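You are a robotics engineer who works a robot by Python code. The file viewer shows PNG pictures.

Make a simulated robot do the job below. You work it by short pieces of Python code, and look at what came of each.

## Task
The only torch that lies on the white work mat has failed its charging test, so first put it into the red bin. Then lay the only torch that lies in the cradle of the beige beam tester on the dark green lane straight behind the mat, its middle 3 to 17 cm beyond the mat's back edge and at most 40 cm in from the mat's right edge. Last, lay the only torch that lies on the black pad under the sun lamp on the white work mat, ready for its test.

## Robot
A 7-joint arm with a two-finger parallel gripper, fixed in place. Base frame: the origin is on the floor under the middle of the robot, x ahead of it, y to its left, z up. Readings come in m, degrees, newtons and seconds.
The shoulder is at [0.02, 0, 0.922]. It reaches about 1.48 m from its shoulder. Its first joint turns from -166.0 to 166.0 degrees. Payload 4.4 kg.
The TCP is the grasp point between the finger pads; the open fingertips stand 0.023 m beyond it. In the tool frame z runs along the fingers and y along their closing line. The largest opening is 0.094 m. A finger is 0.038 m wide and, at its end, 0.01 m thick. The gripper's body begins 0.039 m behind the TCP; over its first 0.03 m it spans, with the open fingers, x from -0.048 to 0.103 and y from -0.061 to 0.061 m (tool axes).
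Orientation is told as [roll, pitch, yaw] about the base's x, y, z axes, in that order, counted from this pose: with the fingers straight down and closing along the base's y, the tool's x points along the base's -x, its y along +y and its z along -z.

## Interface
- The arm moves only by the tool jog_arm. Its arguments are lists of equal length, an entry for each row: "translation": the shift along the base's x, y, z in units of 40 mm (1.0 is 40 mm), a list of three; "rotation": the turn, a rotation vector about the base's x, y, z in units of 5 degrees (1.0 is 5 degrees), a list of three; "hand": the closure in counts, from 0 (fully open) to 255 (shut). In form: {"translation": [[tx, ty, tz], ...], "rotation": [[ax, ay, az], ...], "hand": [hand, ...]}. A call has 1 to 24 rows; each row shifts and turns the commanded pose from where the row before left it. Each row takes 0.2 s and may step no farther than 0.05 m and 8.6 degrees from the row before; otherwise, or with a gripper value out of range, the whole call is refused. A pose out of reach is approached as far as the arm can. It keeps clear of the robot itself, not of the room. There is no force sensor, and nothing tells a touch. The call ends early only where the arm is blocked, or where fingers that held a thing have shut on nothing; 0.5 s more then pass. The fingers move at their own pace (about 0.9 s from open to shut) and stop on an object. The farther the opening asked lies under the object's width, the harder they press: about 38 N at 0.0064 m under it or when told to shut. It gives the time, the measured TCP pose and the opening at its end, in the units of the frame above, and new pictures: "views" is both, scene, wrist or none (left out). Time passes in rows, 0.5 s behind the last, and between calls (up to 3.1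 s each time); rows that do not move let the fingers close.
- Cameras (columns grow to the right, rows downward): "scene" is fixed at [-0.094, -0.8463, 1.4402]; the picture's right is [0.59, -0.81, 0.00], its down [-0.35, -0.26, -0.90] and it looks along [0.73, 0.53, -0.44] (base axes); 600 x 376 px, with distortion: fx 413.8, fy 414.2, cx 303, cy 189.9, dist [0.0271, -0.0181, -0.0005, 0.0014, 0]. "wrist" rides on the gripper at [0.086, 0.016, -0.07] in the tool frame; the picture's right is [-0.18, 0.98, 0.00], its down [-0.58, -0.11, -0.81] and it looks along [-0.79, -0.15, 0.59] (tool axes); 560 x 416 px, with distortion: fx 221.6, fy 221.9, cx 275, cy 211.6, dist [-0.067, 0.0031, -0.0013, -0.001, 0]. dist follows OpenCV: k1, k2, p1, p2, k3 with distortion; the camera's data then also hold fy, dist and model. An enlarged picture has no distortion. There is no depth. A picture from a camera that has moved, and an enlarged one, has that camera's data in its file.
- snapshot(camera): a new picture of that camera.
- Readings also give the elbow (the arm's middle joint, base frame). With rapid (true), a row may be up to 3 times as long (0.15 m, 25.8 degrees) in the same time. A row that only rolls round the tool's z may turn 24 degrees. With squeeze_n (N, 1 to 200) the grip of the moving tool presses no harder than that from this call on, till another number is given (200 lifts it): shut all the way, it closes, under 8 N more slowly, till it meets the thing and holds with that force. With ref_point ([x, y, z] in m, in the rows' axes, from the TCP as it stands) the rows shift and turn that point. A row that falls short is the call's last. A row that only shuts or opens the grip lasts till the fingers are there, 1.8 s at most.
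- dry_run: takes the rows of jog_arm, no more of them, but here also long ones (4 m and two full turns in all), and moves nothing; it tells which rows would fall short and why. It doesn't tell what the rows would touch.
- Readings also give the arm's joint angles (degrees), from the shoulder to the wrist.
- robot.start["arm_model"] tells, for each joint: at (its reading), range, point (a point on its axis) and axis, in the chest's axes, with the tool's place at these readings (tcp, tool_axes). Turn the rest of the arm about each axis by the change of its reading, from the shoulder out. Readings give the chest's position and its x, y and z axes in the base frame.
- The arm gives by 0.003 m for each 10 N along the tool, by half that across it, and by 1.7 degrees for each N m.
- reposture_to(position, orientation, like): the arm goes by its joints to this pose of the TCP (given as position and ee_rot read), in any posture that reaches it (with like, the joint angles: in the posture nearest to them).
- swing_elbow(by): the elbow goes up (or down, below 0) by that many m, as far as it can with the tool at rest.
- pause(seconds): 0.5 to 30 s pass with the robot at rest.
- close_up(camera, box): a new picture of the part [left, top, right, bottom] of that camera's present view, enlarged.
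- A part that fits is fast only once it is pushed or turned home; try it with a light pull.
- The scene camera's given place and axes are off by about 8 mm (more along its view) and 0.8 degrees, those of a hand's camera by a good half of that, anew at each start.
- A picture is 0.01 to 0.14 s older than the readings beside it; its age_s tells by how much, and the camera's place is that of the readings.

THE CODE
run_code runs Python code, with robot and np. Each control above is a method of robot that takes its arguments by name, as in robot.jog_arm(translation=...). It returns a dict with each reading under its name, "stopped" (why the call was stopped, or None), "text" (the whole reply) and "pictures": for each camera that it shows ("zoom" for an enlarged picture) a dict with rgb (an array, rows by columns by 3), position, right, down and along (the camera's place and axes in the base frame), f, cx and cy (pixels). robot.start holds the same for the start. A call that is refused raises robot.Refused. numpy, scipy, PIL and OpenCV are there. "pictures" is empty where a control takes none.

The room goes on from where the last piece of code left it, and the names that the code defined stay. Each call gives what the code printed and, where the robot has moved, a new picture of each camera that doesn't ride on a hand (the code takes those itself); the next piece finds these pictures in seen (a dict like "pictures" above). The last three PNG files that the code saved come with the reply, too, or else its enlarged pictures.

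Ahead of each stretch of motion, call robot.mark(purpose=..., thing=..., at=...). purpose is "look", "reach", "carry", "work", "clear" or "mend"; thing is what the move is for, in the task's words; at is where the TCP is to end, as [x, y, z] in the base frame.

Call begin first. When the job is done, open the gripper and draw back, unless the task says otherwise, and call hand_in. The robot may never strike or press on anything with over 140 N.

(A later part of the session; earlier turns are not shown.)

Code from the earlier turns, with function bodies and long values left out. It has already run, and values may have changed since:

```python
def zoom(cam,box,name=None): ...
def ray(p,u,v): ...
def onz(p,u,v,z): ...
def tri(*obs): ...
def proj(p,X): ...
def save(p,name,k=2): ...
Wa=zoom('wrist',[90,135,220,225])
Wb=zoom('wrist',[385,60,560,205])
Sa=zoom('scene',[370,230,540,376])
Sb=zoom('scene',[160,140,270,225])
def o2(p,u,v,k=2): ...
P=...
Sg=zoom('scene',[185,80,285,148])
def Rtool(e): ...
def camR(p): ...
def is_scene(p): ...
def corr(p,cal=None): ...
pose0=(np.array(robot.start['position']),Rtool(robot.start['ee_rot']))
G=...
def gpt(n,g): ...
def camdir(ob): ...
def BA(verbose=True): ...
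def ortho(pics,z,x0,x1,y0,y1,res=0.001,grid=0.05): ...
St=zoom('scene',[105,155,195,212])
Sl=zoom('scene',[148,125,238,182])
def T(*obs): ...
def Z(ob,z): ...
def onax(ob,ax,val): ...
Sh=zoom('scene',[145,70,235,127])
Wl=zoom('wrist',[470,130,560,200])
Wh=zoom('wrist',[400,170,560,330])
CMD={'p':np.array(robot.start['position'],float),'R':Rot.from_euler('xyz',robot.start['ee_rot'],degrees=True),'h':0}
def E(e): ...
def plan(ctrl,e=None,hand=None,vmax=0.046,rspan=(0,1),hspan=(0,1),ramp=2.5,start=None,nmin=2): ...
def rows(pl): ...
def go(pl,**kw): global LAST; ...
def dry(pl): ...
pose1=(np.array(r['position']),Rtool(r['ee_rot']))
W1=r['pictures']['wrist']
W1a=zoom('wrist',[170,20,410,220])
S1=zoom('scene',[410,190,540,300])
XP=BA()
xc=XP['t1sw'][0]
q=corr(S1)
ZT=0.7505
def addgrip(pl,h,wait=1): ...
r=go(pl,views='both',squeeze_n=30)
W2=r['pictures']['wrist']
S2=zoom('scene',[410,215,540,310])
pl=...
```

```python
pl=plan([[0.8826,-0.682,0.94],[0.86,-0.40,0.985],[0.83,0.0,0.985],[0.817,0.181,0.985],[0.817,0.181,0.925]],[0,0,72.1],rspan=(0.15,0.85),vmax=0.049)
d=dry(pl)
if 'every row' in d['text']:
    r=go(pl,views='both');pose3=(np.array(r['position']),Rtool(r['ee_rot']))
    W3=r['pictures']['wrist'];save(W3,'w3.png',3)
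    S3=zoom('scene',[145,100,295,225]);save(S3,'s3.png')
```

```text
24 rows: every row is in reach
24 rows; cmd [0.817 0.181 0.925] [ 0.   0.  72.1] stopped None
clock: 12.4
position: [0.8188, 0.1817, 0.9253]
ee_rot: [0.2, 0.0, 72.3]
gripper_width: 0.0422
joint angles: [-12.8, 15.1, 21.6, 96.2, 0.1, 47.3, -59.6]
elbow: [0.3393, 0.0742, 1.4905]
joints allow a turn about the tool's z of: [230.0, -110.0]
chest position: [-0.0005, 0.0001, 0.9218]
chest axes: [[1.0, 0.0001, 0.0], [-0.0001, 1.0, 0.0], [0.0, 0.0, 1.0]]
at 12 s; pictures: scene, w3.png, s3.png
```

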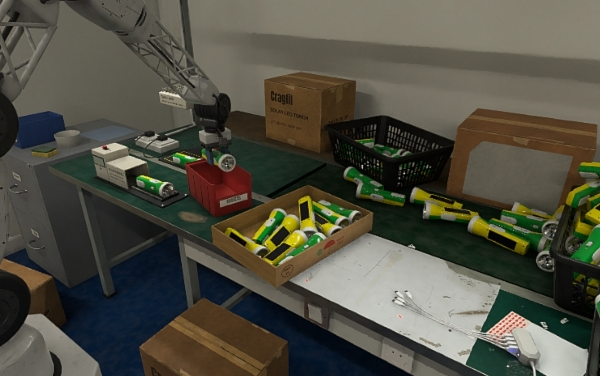

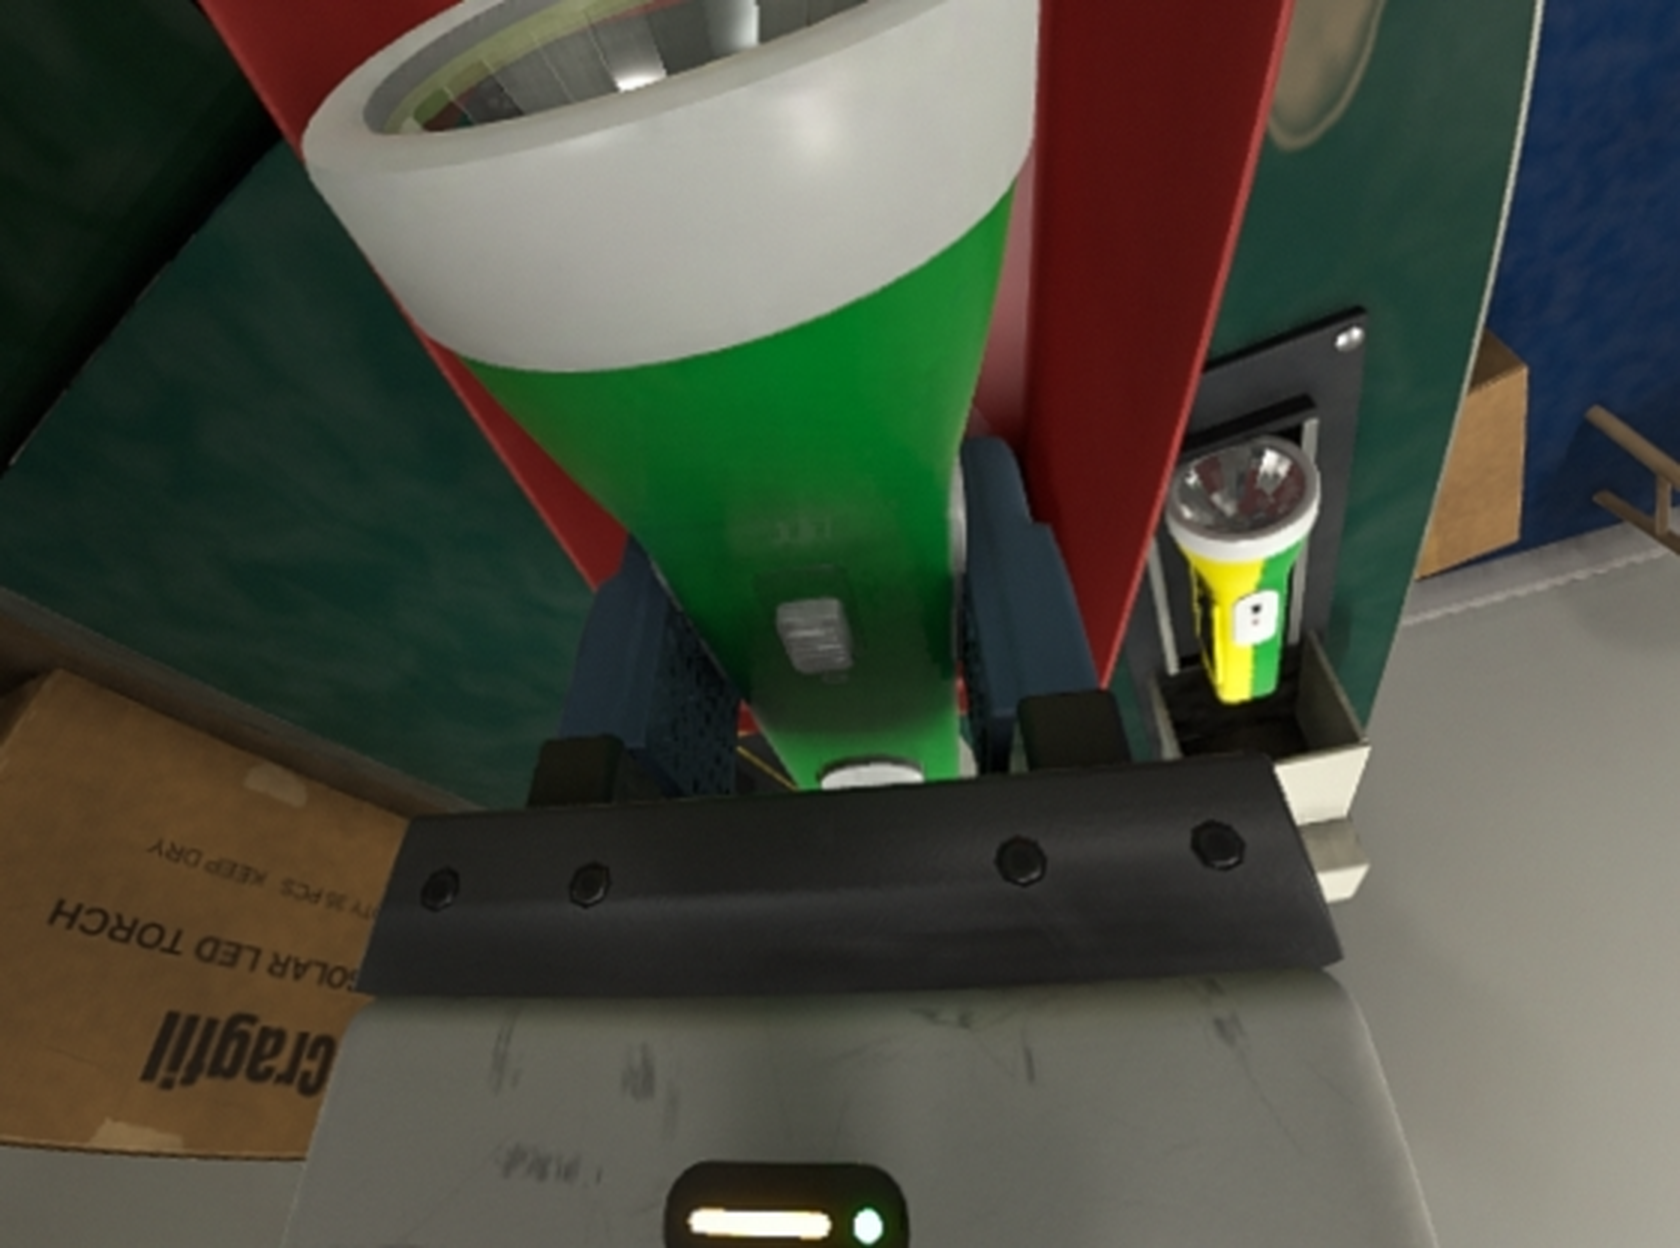

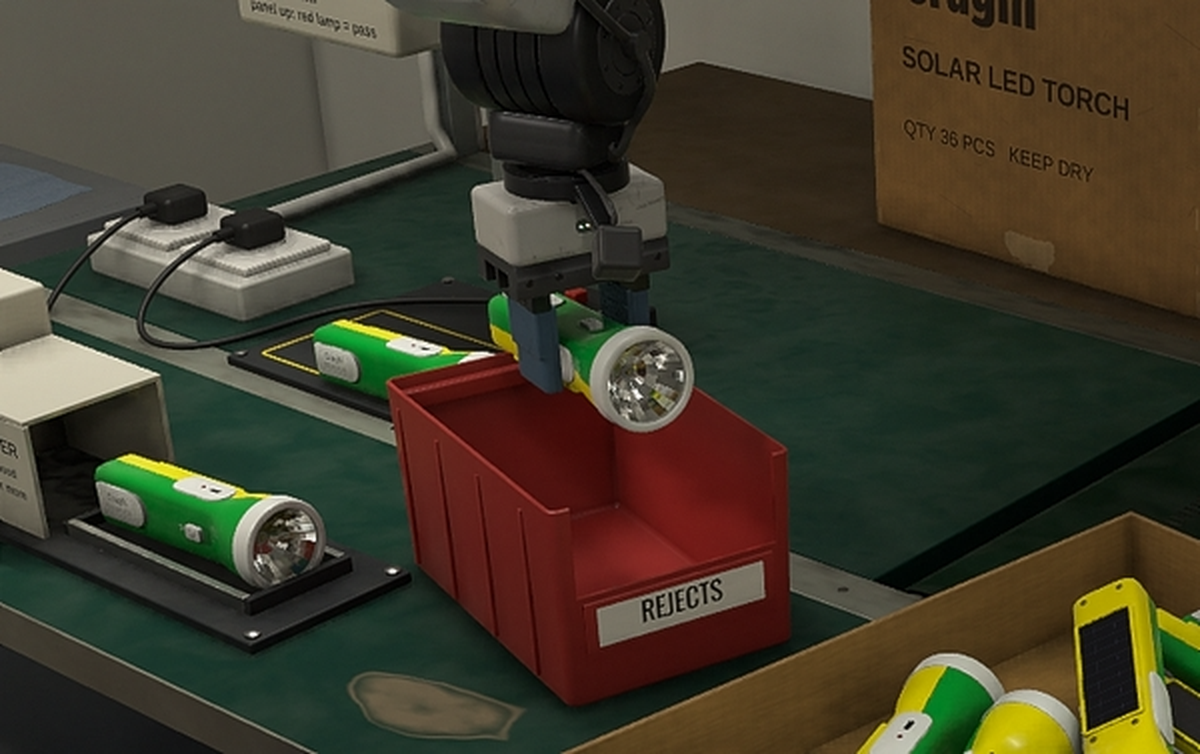

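```python
W3a=zoom('wrist',[355,90,475,260]);save(W3a,'w3a.png')
S3a=zoom('scene',[172,120,262,177]);save(S3a,'s3a.png')
u=np.array([np.sin(np.radians(17.9)),np.cos(np.radians(17.9)),0]);v=np.array([u[1],-u[0],0])
for ob in [o2(W3,1294,10,3),o2(W3,1112,680,3),o2(W3,200,10,3),o2(W3,590,583,3)]:
    X=Z(ob,0.874)-pose3[0];print(X@u,X@v)
for ob in [o2(W3,745,733,3),o2(W3,965,716,3)]:
    X=Z(ob,0.874)-pose3[0];print('back',X@u,X@v)
```

```text
-0.062880747348133 -0.07796956253905768
0.11326647603580885 -0.07860897550355311
-0.09213501706469306 0.07338770139319398
0.03466874050933048 0.07237091116130873
back 0.12643469497161341 0.05398094287002717
back 0.12859434337012282 -0.028639084743606755
at 12 s; pictures: w3a.png, s3a.png
```

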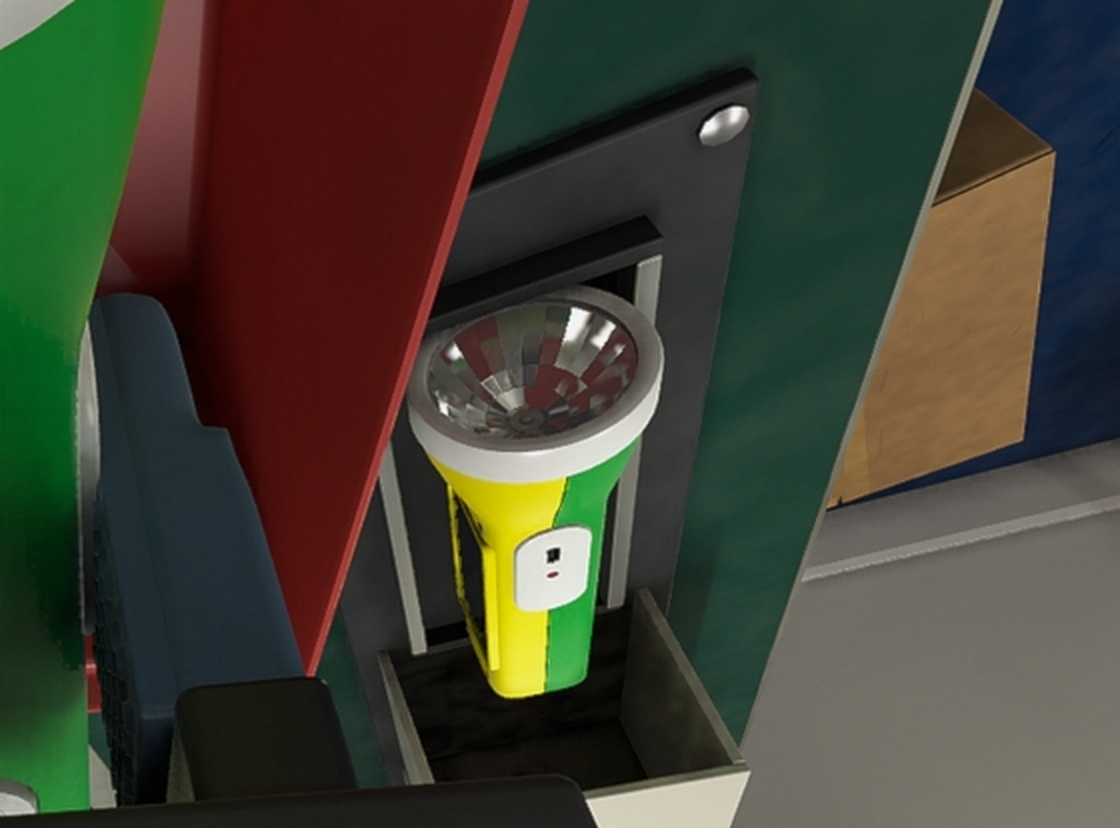

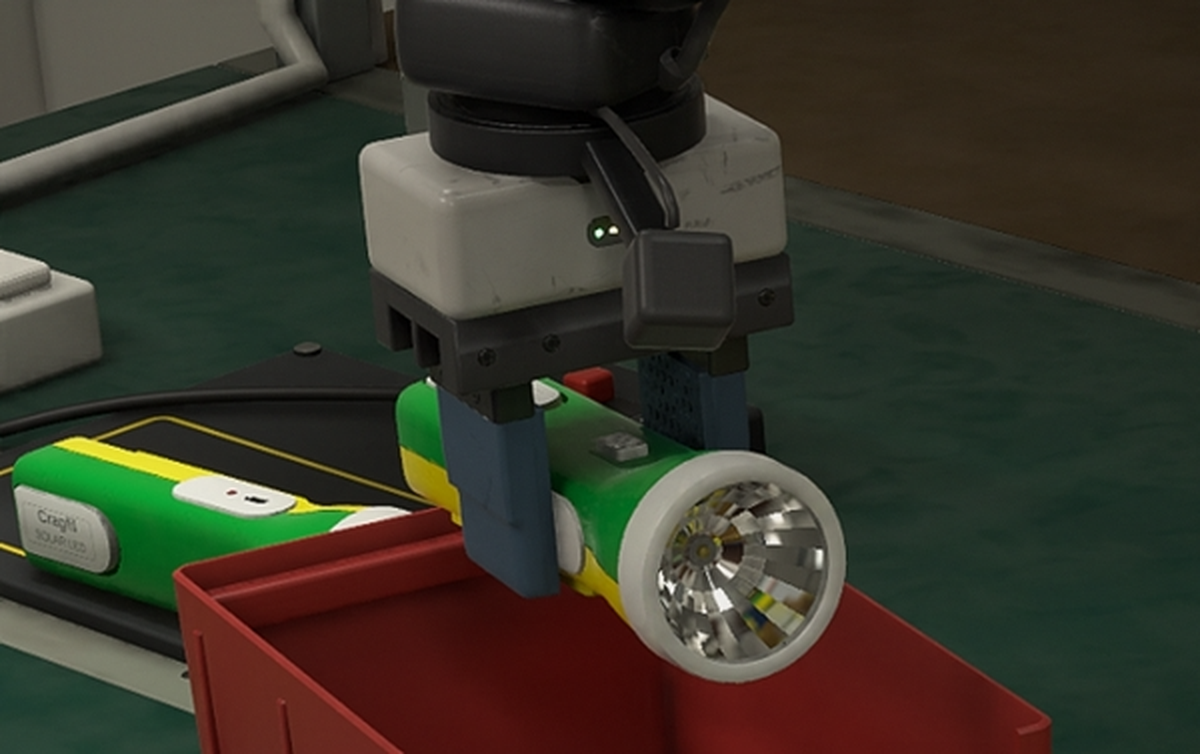

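```python
G+=[('s+2',pose3,o2(S3a,486,357)),('s+1',pose3,o2(S3a,551,343)),('s-2',pose3,o2(S3a,767,298))]
P['screw2']=[o2(St,762,663),o2(W3a,723,124)]
P['t2led']=[o2(St,786,452),o2(Wb,1055,93),o2(W3a,528,419)]
P['t2red']=[o2(St,655,341),o2(W3a,552,574)]
P['t2usb']=[o2(St,681,349),o2(W3a,554,555)]
P['hoodtop']=[o2(St,259,200),o2(W3a,749,771)]
P['t2seam']=[o2(St,464,280),o2(W3a,546,692)]
XP=BA()
for ob in [o2(W3,1294,10,3),o2(W3,1112,680,3),o2(W3,200,10,3),o2(W3,590,583,3),o2(W3,745,733,3),o2(W3,965,716,3)]:
    X=Z(ob,XP['binBL'][2])-pose3[0];print(X@u,X@v)
for n in ['binBL','binBR','binFLn','l1','l3']:
    X=XP[n]-pose3[0];print(n,X@u,X@v)
```

```text
scene [ 0.0042 -0.0038 -0.0153] [ 0.1346  0.2233 -0.222 ] wrist [-0.0012 -0.0031 -0.0008] [ 0.0732  0.2726 -0.1203] g [ 0.0255  0.0216  0.0393 -0.0477] cost 11.166160511630432
stations [[ 0.0002  0.0001 -0.0004  0.0006  0.0014  0.0002]
 [-0.0002 -0.0004  0.0001  0.0008 -0.0006 -0.0007]
 [-0.      0.0003  0.     -0.0015 -0.0004  0.0001]]
arrow [ 0.6492 -0.5991  0.7504] [0.2 0.5 0.2]
sq [ 0.6757 -0.7092  0.7502] [0.2 0.5 0.1]
dot [ 0.7241 -0.6443  0.75  ] [0.4 0.2 0.2]
brown [ 0.7843 -0.6655  0.7502] [0.3 0.3]
stick [ 0.8282 -0.8086  0.7499] [0.2 0.2]
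matFR [ 0.5997 -0.7667  0.7501] [0.6 1. ]
V [ 0.9101 -0.4855  0.75  ] [0.9 0.6 0.4]
cross [ 0.7307 -0.4589  0.7501] [0.6 0.5]
arrow2 [ 0.6267 -0.3437  0.7502] [0.1 0.1]
dot2 [ 0.6585 -0.5398  0.7501] [0.3 0.3 0.1]
screw [0.7597 0.3058 0.7602] [0.1 0.1]
stain1 [0.701  0.1226 0.7506] [0.7 0.3]
stain2 [0.6723 0.107  0.7495] [0.2 0.1]
binBL [0.7832 0.3176 0.875 ] [0.9 0.5]
binBR [0.9228 0.2748 0.8748] [0.1 0.1]
binFLn [0.7221 0.0966 0.8747] [0.8 0.4]
binIn [0.9178 0.2736 0.7538] [0.6 0.5]
l1 [0.7317 0.0912 0.8112] [0.1 0. ]
l2 [0.7332 0.0929 0.786 ] [0.2 0.1]
l3 [0.8311 0.0591 0.8111] [0.5 0.4]
l4 [0.8339 0.0606 0.7859] [0.7 0.5]
lampsw [1.078  0.4761 0.8109] [0.1 0.1]
t1sw [ 0.8828 -0.6968  0.7944] [0.5 0.4 0.1 0.7]
t1led [ 0.8831 -0.6824  0.7907] [0.7 0.2 0.4 0.7]
t1txt [ 0.8868 -0.6181  0.7871] [1.2 0.4 0.3]
screw2 [0.6568 0.3072 0.7594] [0.2 0.1]
t2led [0.7089 0.359  0.7875] [0.5 0.6 0.3]
t2red [0.709  0.4136 0.8057] [0. 0.]
t2usb [0.7089 0.4015 0.8067] [0.1 0. ]
hoodtop [0.6599 0.5184 0.8387] [0.1 0.1]
t2seam [0.7088 0.5042 0.8006] [0.1 0. ]
[('s+2', 0.1), ('s+1', 0.2), ('s-1', 0.1), ('s-2', 0.1), ('s-2', 0.1), ('s-1', 0.1), ('s+1', 0.0), ('s+2', 0.1), ('t++', 0.8), ('t-+', 1.0), ('t+-', 0.4), ('t--', 0.7), ('t++', 0.7), ('t-+', 0.2), ('s+2', 0.1), ('s+1', 0.0), ('s-2', 0.3)]
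-0.06346797160339983 -0.07755847393821351
0.11112365226439673 -0.07822952319787718
-0.09238159348299649 0.07302874566920277
0.0335569847679619 0.07170602458071837
0.1243680195779983 0.053239431291342856
0.12635944445296993 -0.028697077076385084
binBL 0.11842921238960281 -0.07561477537736627
binBR 0.12054129661388481 0.07034846891191161
binFLn -0.11066364621422761 -0.06589382427886648
l1 -0.11288925731074445 -0.05509860745650184
l3 -0.11288203152441516 0.04935762535203577
at 12 s; pictures: none, as the robot has not moved
```

```python
ZT=0.7502
tgt=CMD['p']-0.0025*v+0.001*u;tgt[2]=0.784
robot.mark(purpose='carry',thing='the failed torch, into the red bin',at=tgt.tolist())
pl=plan([[tgt[0],tgt[1],0.89],tgt],vmax=0.03,ramp=2.5)
r=go(pl,views='both');pose4=(np.array(r['position']),Rtool(r['ee_rot']))
W4=r['pictures']['wrist'];save(W4,'w4.png',2)
S4=zoom('scene',[160,140,270,225]);save(S4,'s4.png')
```

```text
8 rows; cmd [0.8149 0.1827 0.784 ] [ 0.   0.  72.1] stopped None
clock: 14.4
position: [0.8166, 0.1832, 0.7846]
ee_rot: [0.1, 0.0, 72.4]
gripper_width: 0.0422
joint angles: [-12.9, 21.0, 26.4, 95.5, 0.1, 37.1, -59.5]
elbow: [0.4126, 0.0903, 1.4296]
joints allow a turn about the tool's z of: [230.0, -110.0]
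chest position: [-0.0005, 0.0001, 0.9218]
chest axes: [[1.0, 0.0, 0.0], [0.0, 1.0, 0.0], [0.0, 0.0, 1.0]]
at 14 s; pictures: scene, w4.png, s4.png
```

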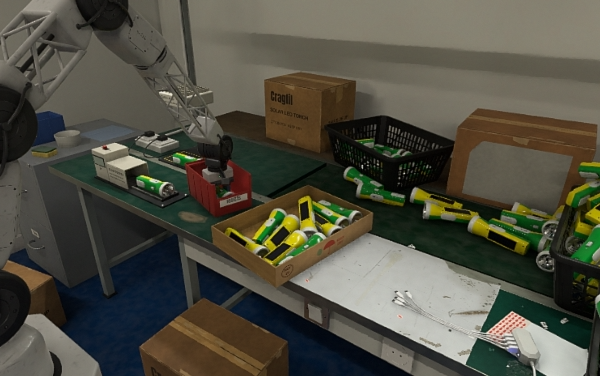

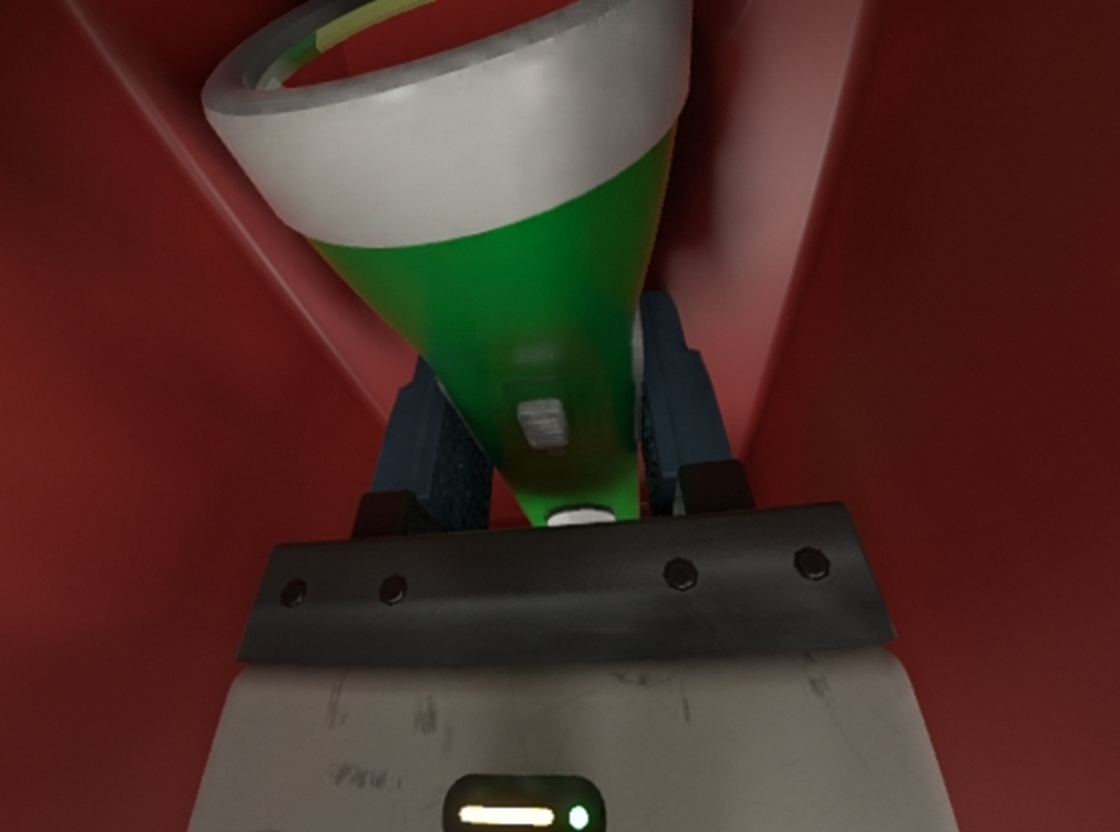

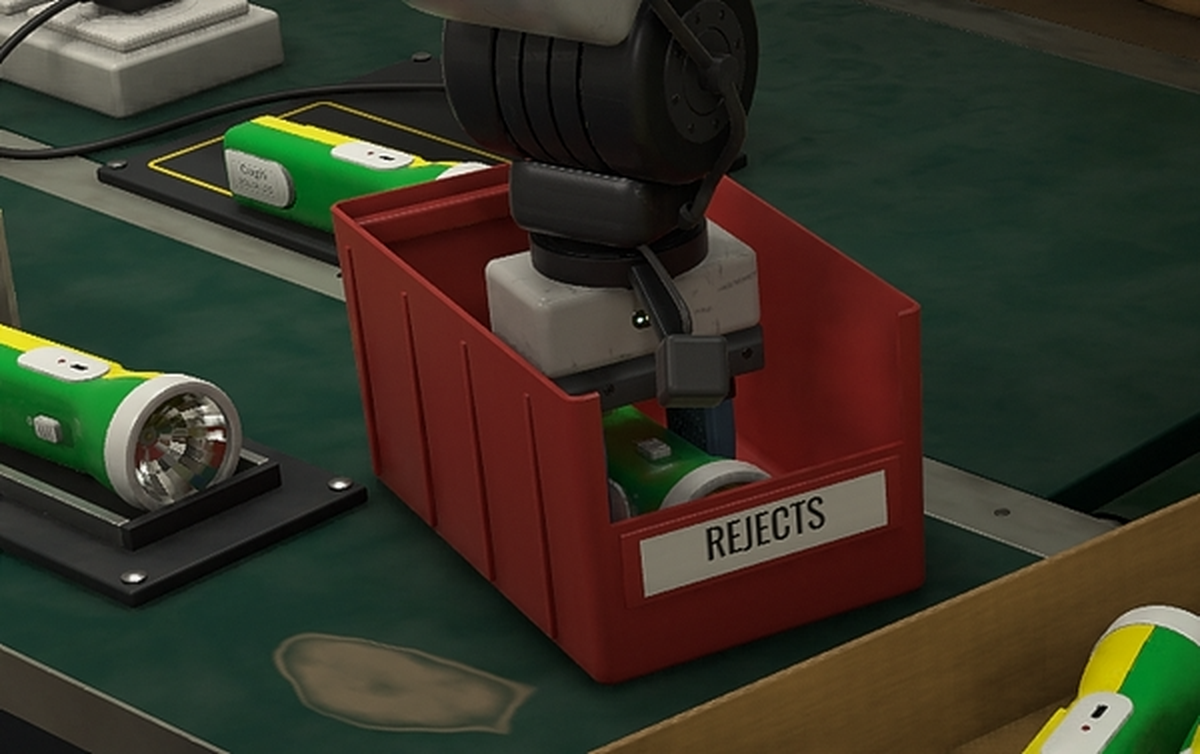

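```python
def gripplan(h): return dict(P=np.vstack([CMD['p']]*2),R=[CMD['R']]*2,H=[CMD['h'],h])
def join(a,b): return dict(P=np.vstack([a['P'],b['P'][1:]]),R=a['R']+b['R'][1:],H=a['H']+b['H'][1:])
def endof(a): return dict(p=a['P'][-1],R=a['R'][-1],h=a['H'][-1])
p0=CMD['p'].copy()
robot.mark(purpose='clear',thing='the failed torch in the red bin',at=p0.tolist())
r=go(gripplan(72))
assert r['gripper_width']>0.06
robot.mark(purpose='reach',thing='the torch in the cradle of the beam tester',at=[0.709,0.435,0.798])
pl=plan([[p0[0],p0[1],0.86],[p0[0],p0[1],0.955],[0.708,0.435,0.955],[0.708,0.435,0.875]],[0,0,90],rspan=(0.38,0.9))
print(pl['P'])
r=go(pl,views='both');pose5=(np.array(r['position']),Rtool(r['ee_rot']))
W5=r['pictures']['wrist'];save(W5,'w5.png',3)
W5a=zoom('wrist',[170,10,410,210]);save(W5a,'w5a.png')
S5=zoom('scene',[95,120,215,212]);save(S5,'s5.png')
```

```text
1 rows; cmd [0.8149 0.1827 0.784 ] [ 0.   0.  72.1] stopped None
clock: 15.1
position: [0.8166, 0.1831, 0.7847]
ee_rot: [0.0, 0.0, 72.3]
gripper_width: 0.0673
joint angles: [-12.9, 21.0, 26.4, 95.5, 0.1, 37.1, -59.5]
elbow: [0.4126, 0.0903, 1.4296]
joints allow a turn about the tool's z of: [230.0, -110.0]
chest position: [-0.0005, 0.0001, 0.9218]
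chest axes: [[1.0, 0.0, 0.0], [0.0, 1.0, 0.0], [0.0, 0.0, 1.0]]
[[0.8149 0.1827 0.784 ]
 [0.8149 0.1827 0.7927]
 [0.8149 0.1827 0.8186]
 [0.8149 0.1827 0.8619]
 [0.8149 0.1827 0.9052]
 [0.8059 0.2041 0.9385]
 [0.7897 0.2423 0.9503]
 [0.7729 0.2819 0.9544]
 [0.756  0.3218 0.9548]
 [0.7392 0.3614 0.9505]
 [0.7231 0.3993 0.9375]
 [0.711  0.4279 0.9084]
 [0.7082 0.4346 0.8836]
 [0.708  0.435  0.875 ]]
13 rows; cmd [0.708 0.435 0.875] [ 0.  0. 90.] stopped None
clock: 18.2
position: [0.7091, 0.435, 0.8751]
ee_rot: [0.1, 0.0, 90.2]
gripper_width: 0.0673
joint angles: [-32.2, 15.9, 24.6, 96.0, 0.1, 43.5, -57.9]
elbow: [0.316, 0.1851, 1.4732]
joints allow a turn about the tool's z of: [230.0, -110.0]
chest position: [-0.0005, 0.0001, 0.9218]
chest axes: [[1.0, 0.0001, 0.0], [-0.0001, 1.0, 0.0], [0.0, 0.0, 1.0]]
at 18 s; pictures: scene, w5.png, w5a.png, s5.png
```

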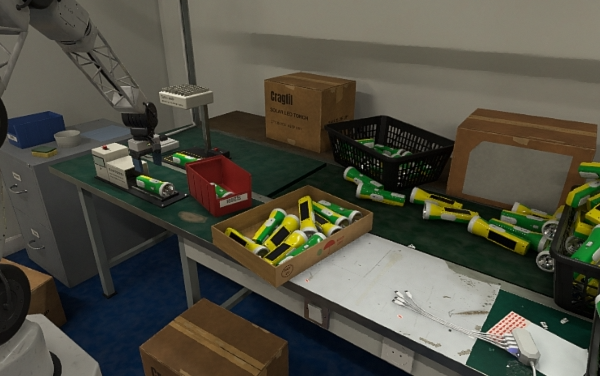

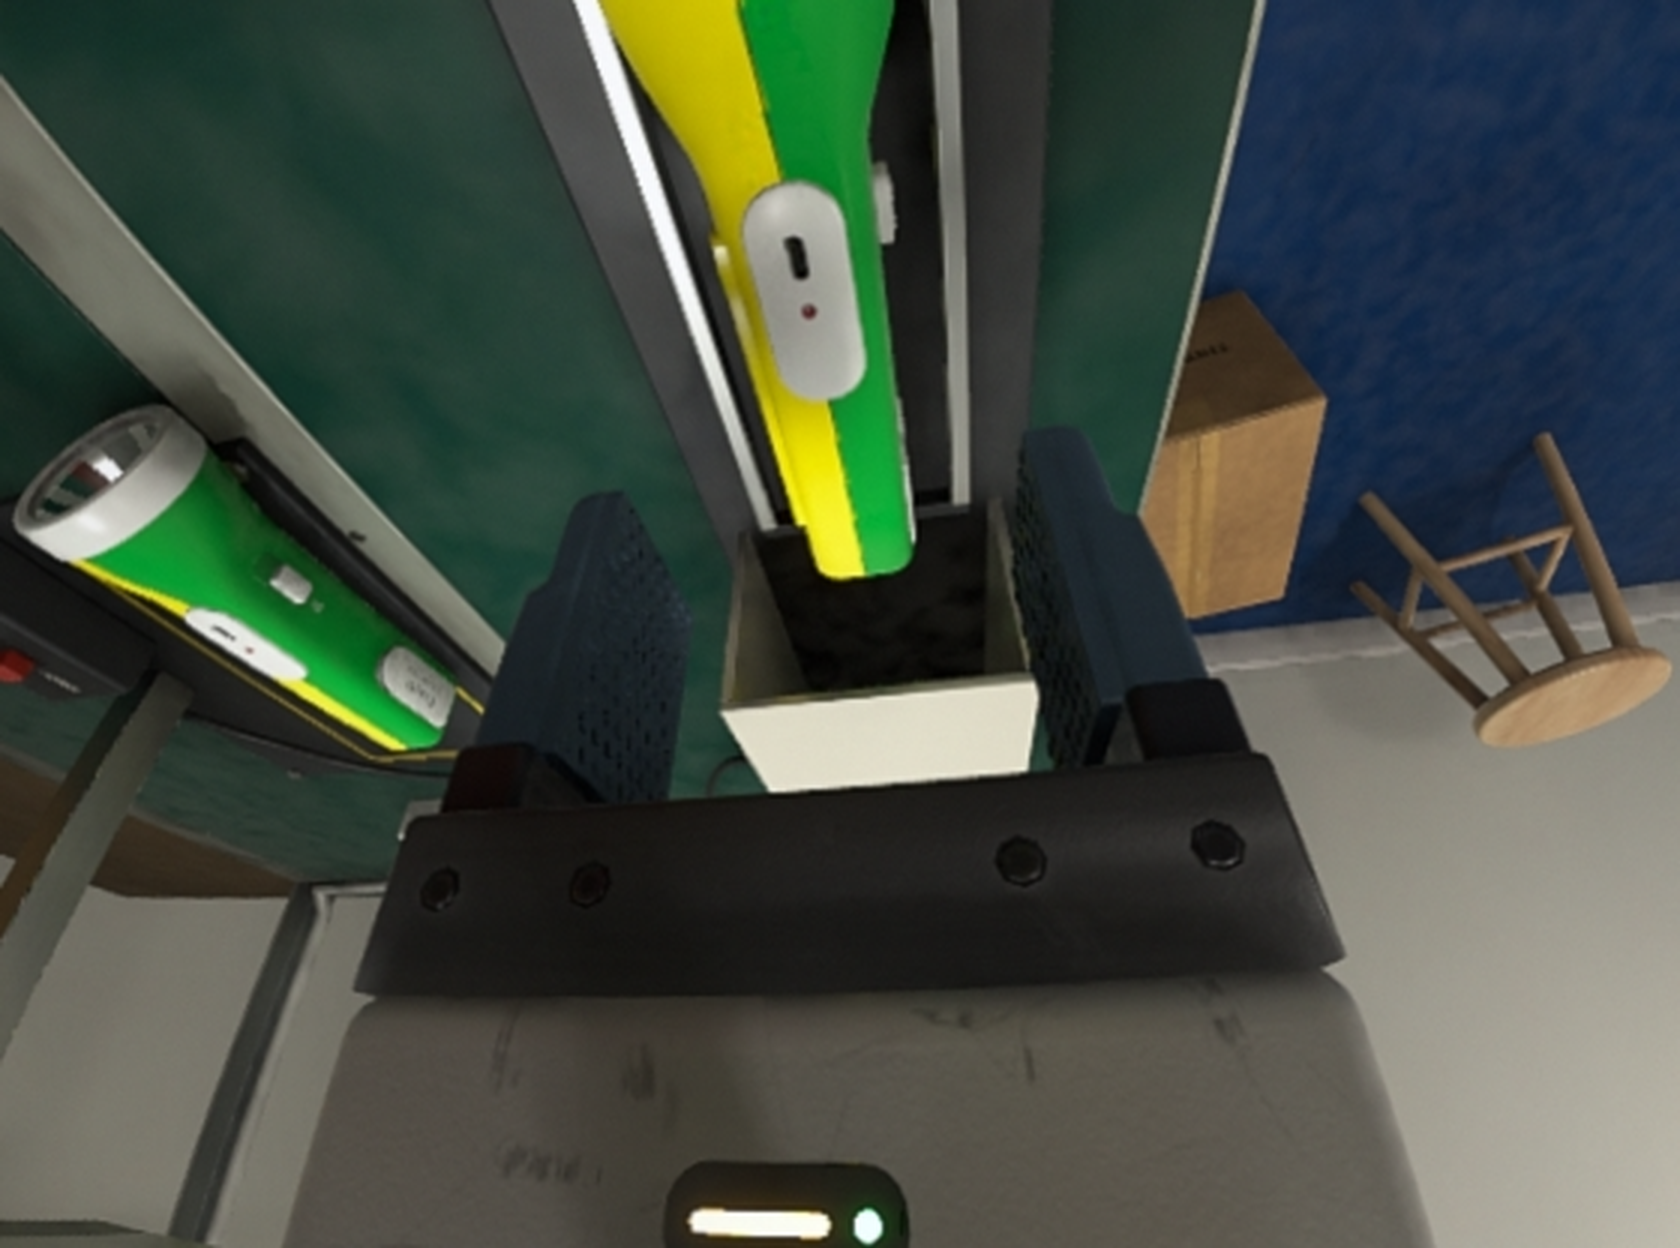

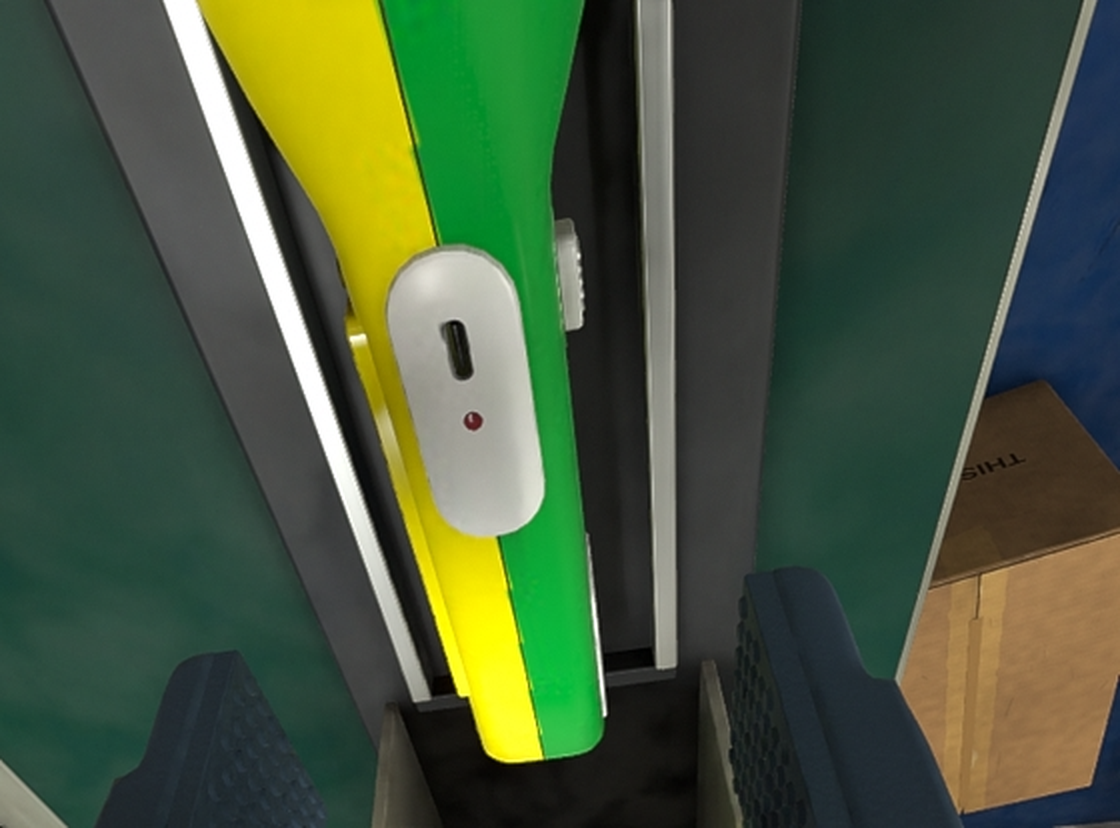

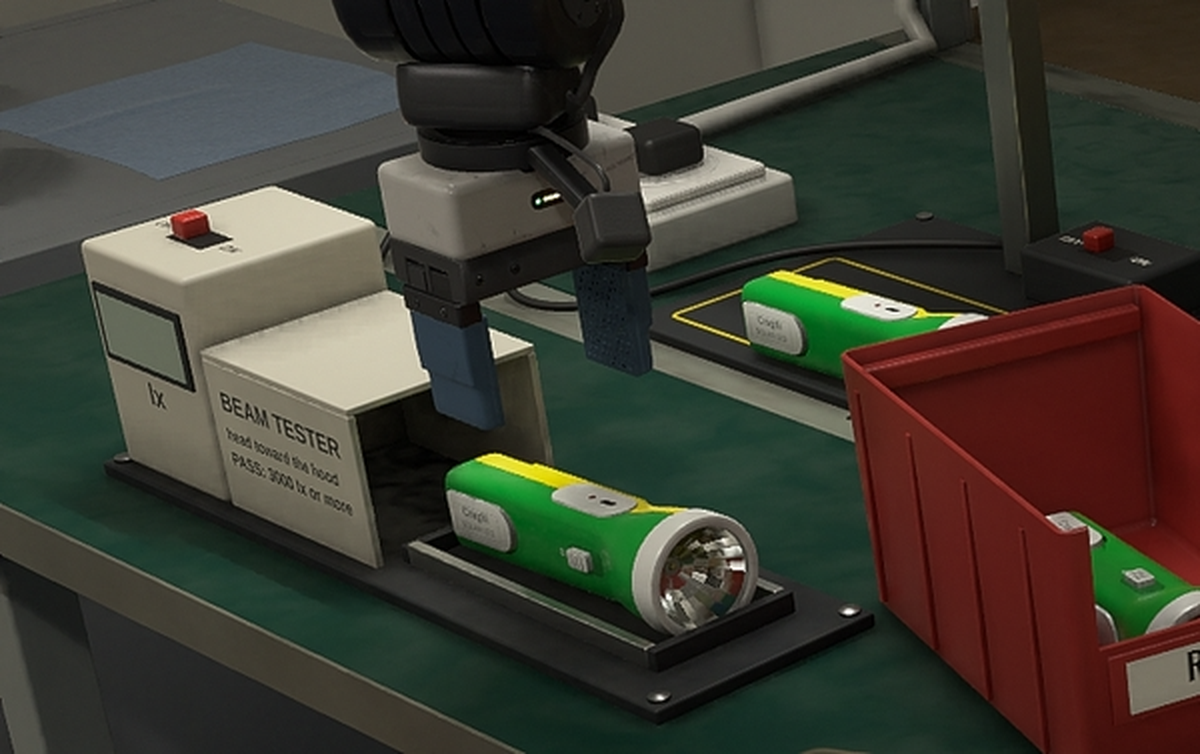

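```python
W5b=zoom('wrist',[0,125,175,275]);save(W5b,'w5b.png')
W5c=zoom('wrist',[0,290,140,416]);save(W5c,'w5c.png')
S5h=zoom('scene',[140,70,230,127]);save(S5h,'s5h.png')
```

```text
at 18 s; pictures: w5b.png, w5c.png, s5h.png
```

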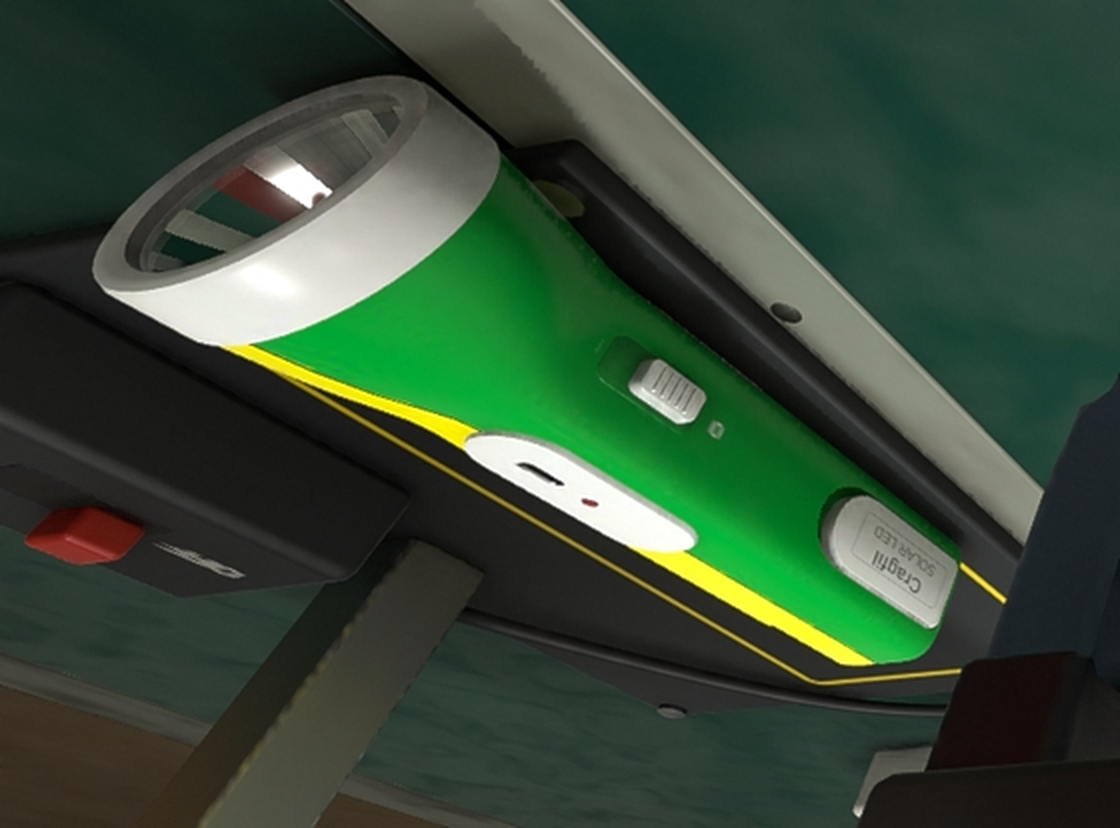

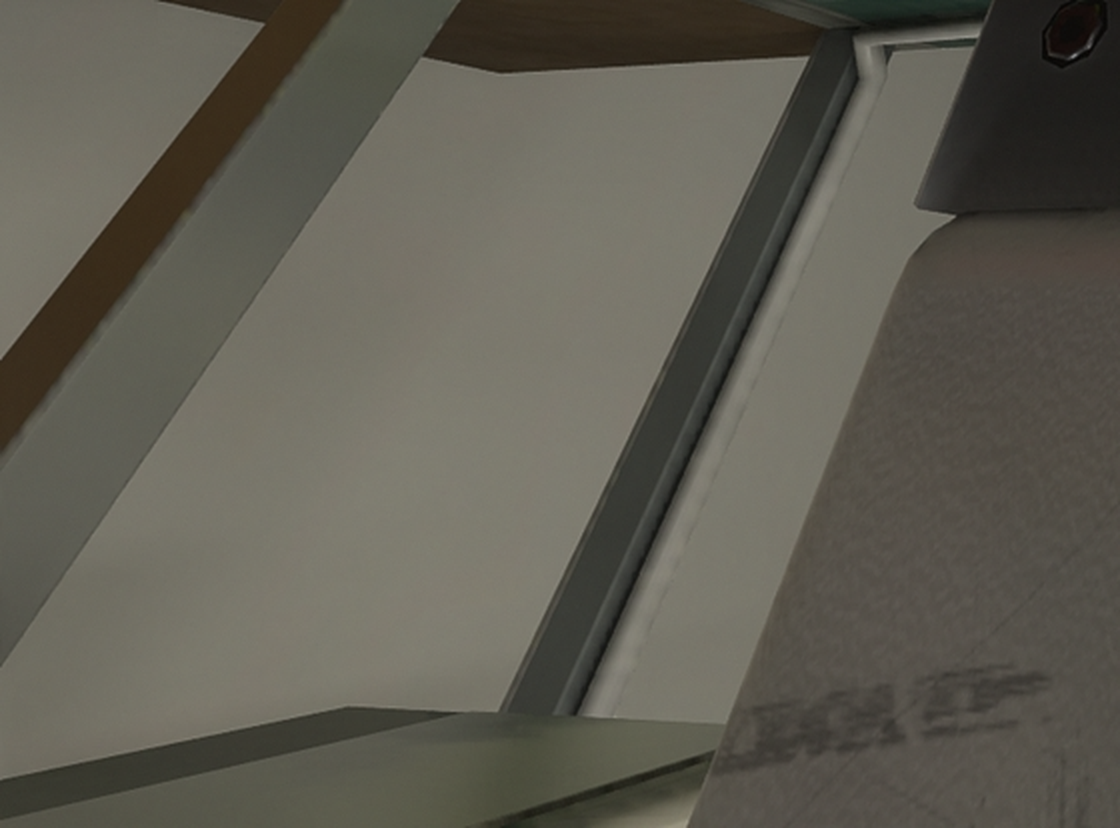

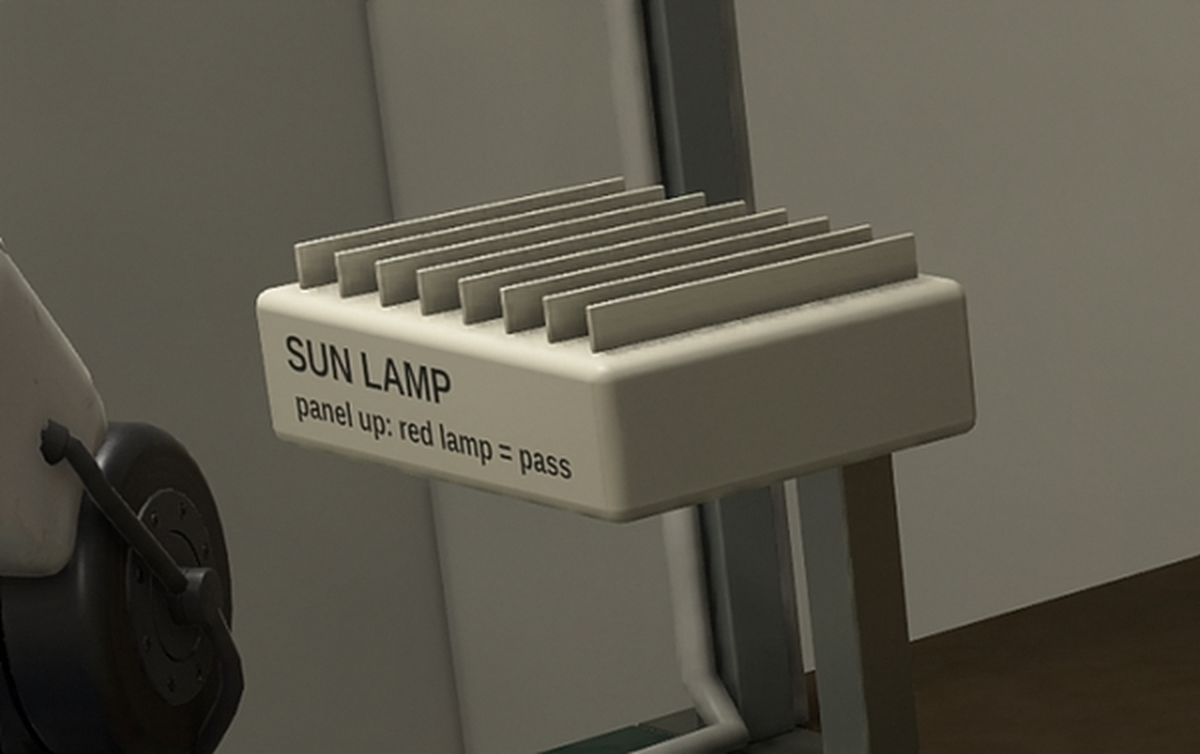

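```python
P['t2red'].append(o2(W5a,473,421));P['t2usb'].append(o2(W5a,458,351));P['t2seam'].append(o2(W5a,542,760));P['hoodtop'].append(o2(W5,1037,682,3))
P['t3red']=[o2(Sl,548,427),o2(Wl,922,368),o2(W5b,590,502)]
P['t3usb']=[o2(Sl,573,434),o2(Wl,873,376),o2(W5b,540,474)]
P['t3sw']=[o2(Wl,884,267),o2(W5b,673,393)]
P['t3o']=[o2(Wl,932,264),o2(W5b,716,430)]
P['t3seam']=[o2(Sl,367,379),o2(W5b,876,663)]
P['t3txt']=[o2(Sl,374,457),o2(W5b,898,575)]
P['t3bez']=[o2(Wl,680,420),o2(W5b,248,345)]
P['pad2']=[o2(Sl,623,282),o2(Wl,950,626),o2(W5b,672,712)]
P['ycorner']=[o2(Sl,480,350),o2(W5b,818,683),o2(Wb,1052,636)]
P['railscrew']=[o2(Wl,840,171),o2(W5b,786,313)]
P['lampsw'].append(o2(W5b,82,540))
P['lampBRb']=[o2(Sh,908,426),o2(Wh,924,416)];P['fin']=[o2(Sh,848,234),o2(Wh,1071,523)]
P['railend']=[o2(St,356,418),o2(W5a,676,666)]
G+=[('s+2',pose5,o2(S5,478,279)),('s+1',pose5,o2(S5,516,269))]
XP=BA()
print('sw',Z(o2(W5a,583,326),0.785),Z(o2(W5a,574,232),0.785),'label',Z(o2(W5a,588,540),0.786),'panel',Z(o2(W5a,349,340),0.799),Z(o2(W5a,458,695),0.796))
zl=XP['lampBRb'][2]
for n,ob in [('FRb',o2(S5h,620,522)),('FLb',o2(S5h,277,437)),('BRb',o2(S5h,974,426))]: print(n,Z(ob,zl))
print('glass corner',Z(o2(W5c,345,707),zl-0.003))
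print('pad corner',Z(o2(W5b,578,141),ZT))
```

```text
scene [ 0.0045 -0.0051 -0.0154] [ 0.0667  0.2043 -0.2171] wrist [-0.0011 -0.0031 -0.0009] [ 0.1072  0.2582 -0.147 ] g [ 0.0253  0.0216  0.0395 -0.0477] cost 17.89562132984392
stations [[ 0.0001  0.0002 -0.0004  0.0003  0.0021  0.0006]
 [-0.0004 -0.0005 -0.0001  0.001  -0.     -0.0011]
 [-0.0003 -0.0003  0.0001  0.0006 -0.0015 -0.    ]
 [-0.0001  0.0002  0.0001 -0.0016 -0.0006  0.0001]]
arrow [ 0.6493 -0.5992  0.7501] [0.1 0.5 0.3]
sq [ 0.6758 -0.7093  0.7501] [0.2 0.5 0.2]
dot [ 0.7241 -0.6443  0.7498] [0.4 0.2 0.3]
brown [ 0.7845 -0.6656  0.75  ] [0.3 0.3]
stick [ 0.8284 -0.8087  0.7496] [0.2 0.1]
matFR [ 0.5999 -0.7668  0.7499] [0.7 1. ]
V [ 0.9102 -0.4854  0.7497] [0.8 0.6 0.4]
cross [ 0.7307 -0.4589  0.7498] [0.7 0.6]
arrow2 [ 0.6267 -0.3437  0.75  ] [0.1 0.1]
dot2 [ 0.6586 -0.5398  0.7498] [0.4 0.3 0.2]
screw [0.7603 0.3074 0.7589] [0. 0.]
stain1 [0.701  0.1231 0.7501] [0.6 0.3]
stain2 [0.6722 0.1075 0.749 ] [0.3 0.2]
binBL [0.7841 0.3195 0.8738] [0.9 0.6]
binBR [0.924  0.2765 0.8736] [0.1 0.1]
binFLn [0.7228 0.0978 0.8735] [0.7 0.4]
binIn [0.9194 0.2759 0.7518] [0.6 0.5]
l1 [0.7321 0.092  0.8103] [0.1 0.1]
l2 [0.7336 0.0937 0.785 ] [0.2 0.1]
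l3 [0.8316 0.0599 0.8102] [0.4 0.3]
l4 [0.8344 0.0614 0.7849] [0.7 0.5]
lampsw [1.0992 0.5002 0.7965] [1.3 0.6 0.3]
t1sw [ 0.8829 -0.6968  0.7942] [0.5 0.3 0.1 0.8]
t1led [ 0.8832 -0.6824  0.7904] [0.7 0.1 0.4 0.8]
t1txt [ 0.8869 -0.6181  0.7869] [1.1 0.4 0.3]
screw2 [0.6568 0.3078 0.7587] [0.2 0.1]
t2led [0.709  0.36   0.7867] [0.6 0.4 0.3]
t2red [0.7088 0.4147 0.8048] [0.4 0.8 0.4]
t2usb [0.7088 0.4031 0.8056] [0.6 0.3 0.2]
hoodtop [0.6604 0.5195 0.838 ] [0.3 0.7 0.3]
t2seam [0.7092 0.5073 0.7994] [1.  1.  0.5]
t3red [0.9462 0.5012 0.8035] [0.2 0.2 0. ]
t3usb [0.9466 0.4897 0.8038] [0.2 0.1 0. ]
t3sw [0.9264 0.491  0.7825] [0.3 0.1]
t3o [0.9297 0.5059 0.7811] [0.1 0. ]
t3seam [0.9472 0.5941 0.7984] [0. 0.]
t3txt [0.9319 0.5742 0.7811] [0.6 0.2]
t3bez [0.9469 0.4395 0.8117] [0.4 0.1]
pad2 [1.1312 0.6874 0.7587] [0.3 0.2 0.1]
ycorner [1.0585 0.6804 0.7551] [0.3 0.1 0.4]
railscrew [0.921 0.5   0.749] [0.1 0. ]
lampBRb [1.0993 0.4908 1.0103] [0.1 0.1]
fin [1.0805 0.4899 1.0755] [0.2 0.2]
railend [0.6711 0.5108 0.7681] [0.1 0. ]
[('s+2', 0.1), ('s+1', 0.2), ('s-1', 0.2), ('s-2', 0.3), ('s-2', 0.1), ('s-1', 0.1), ('s+1', 0.1), ('s+2', 0.2), ('t++', 0.8), ('t-+', 1.0), ('t+-', 0.5), ('t--', 0.7), ('t++', 0.8), ('t-+', 0.3), ('s+2', 0.5), ('s+1', 0.4), ('s-2', 0.6), ('s+2', 1.6), ('s+1', 0.5)]
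sw [0.6883 0.4126 0.785 ] [0.6884 0.3982 0.785 ] label [0.6913 0.4549 0.786 ] panel [0.7261 0.4019 0.799 ] [0.7263 0.4853 0.796 ]
FRb [0.9524 0.488  1.0103]
FLb [0.9544 0.6572 1.0103]
BRb [1.0991 0.4904 1.0103]
glass corner [1.0785 0.638  1.0073]
pad corner [0.9244 0.4467 0.7502]
at 18 s; pictures: none, as the robot has not moved
```

```python
robot.mark(purpose='reach',thing='the torch in the cradle of the beam tester',at=[0.709,0.438,0.796])
pl=addgrip(plan([[0.7085,0.438,0.796]],[0,0,89.9],vmax=0.03,ramp=2),255)
r=go(pl,views='both',squeeze_n=35);pose6=(np.array(r['position']),Rtool(r['ee_rot']))
W6=r['pictures']['wrist'];save(W6,'w6.png',2)
S6=zoom('scene',[105,150,205,213]);save(S6,'s6.png')
```

```text
6 rows; cmd [0.7085 0.438  0.796 ] [ 0.   0.  89.9] stopped None
clock: 20.3
position: [0.7099, 0.4366, 0.7964]
ee_rot: [0.1, 0.0, 90.2]
gripper_width: 0.0337
joint angles: [-32.3, 21.1, 24.7, 96.7, 0.1, 37.6, -57.8]
elbow: [0.3542, 0.2122, 1.4386]
joints allow a turn about the tool's z of: [230.0, -110.0]
chest position: [-0.0005, 0.0001, 0.9218]
chest axes: [[1.0, 0.0, 0.0], [0.0, 1.0, 0.0], [0.0, 0.0, 1.0]]
at 20 s; pictures: scene, w6.png, s6.png
```

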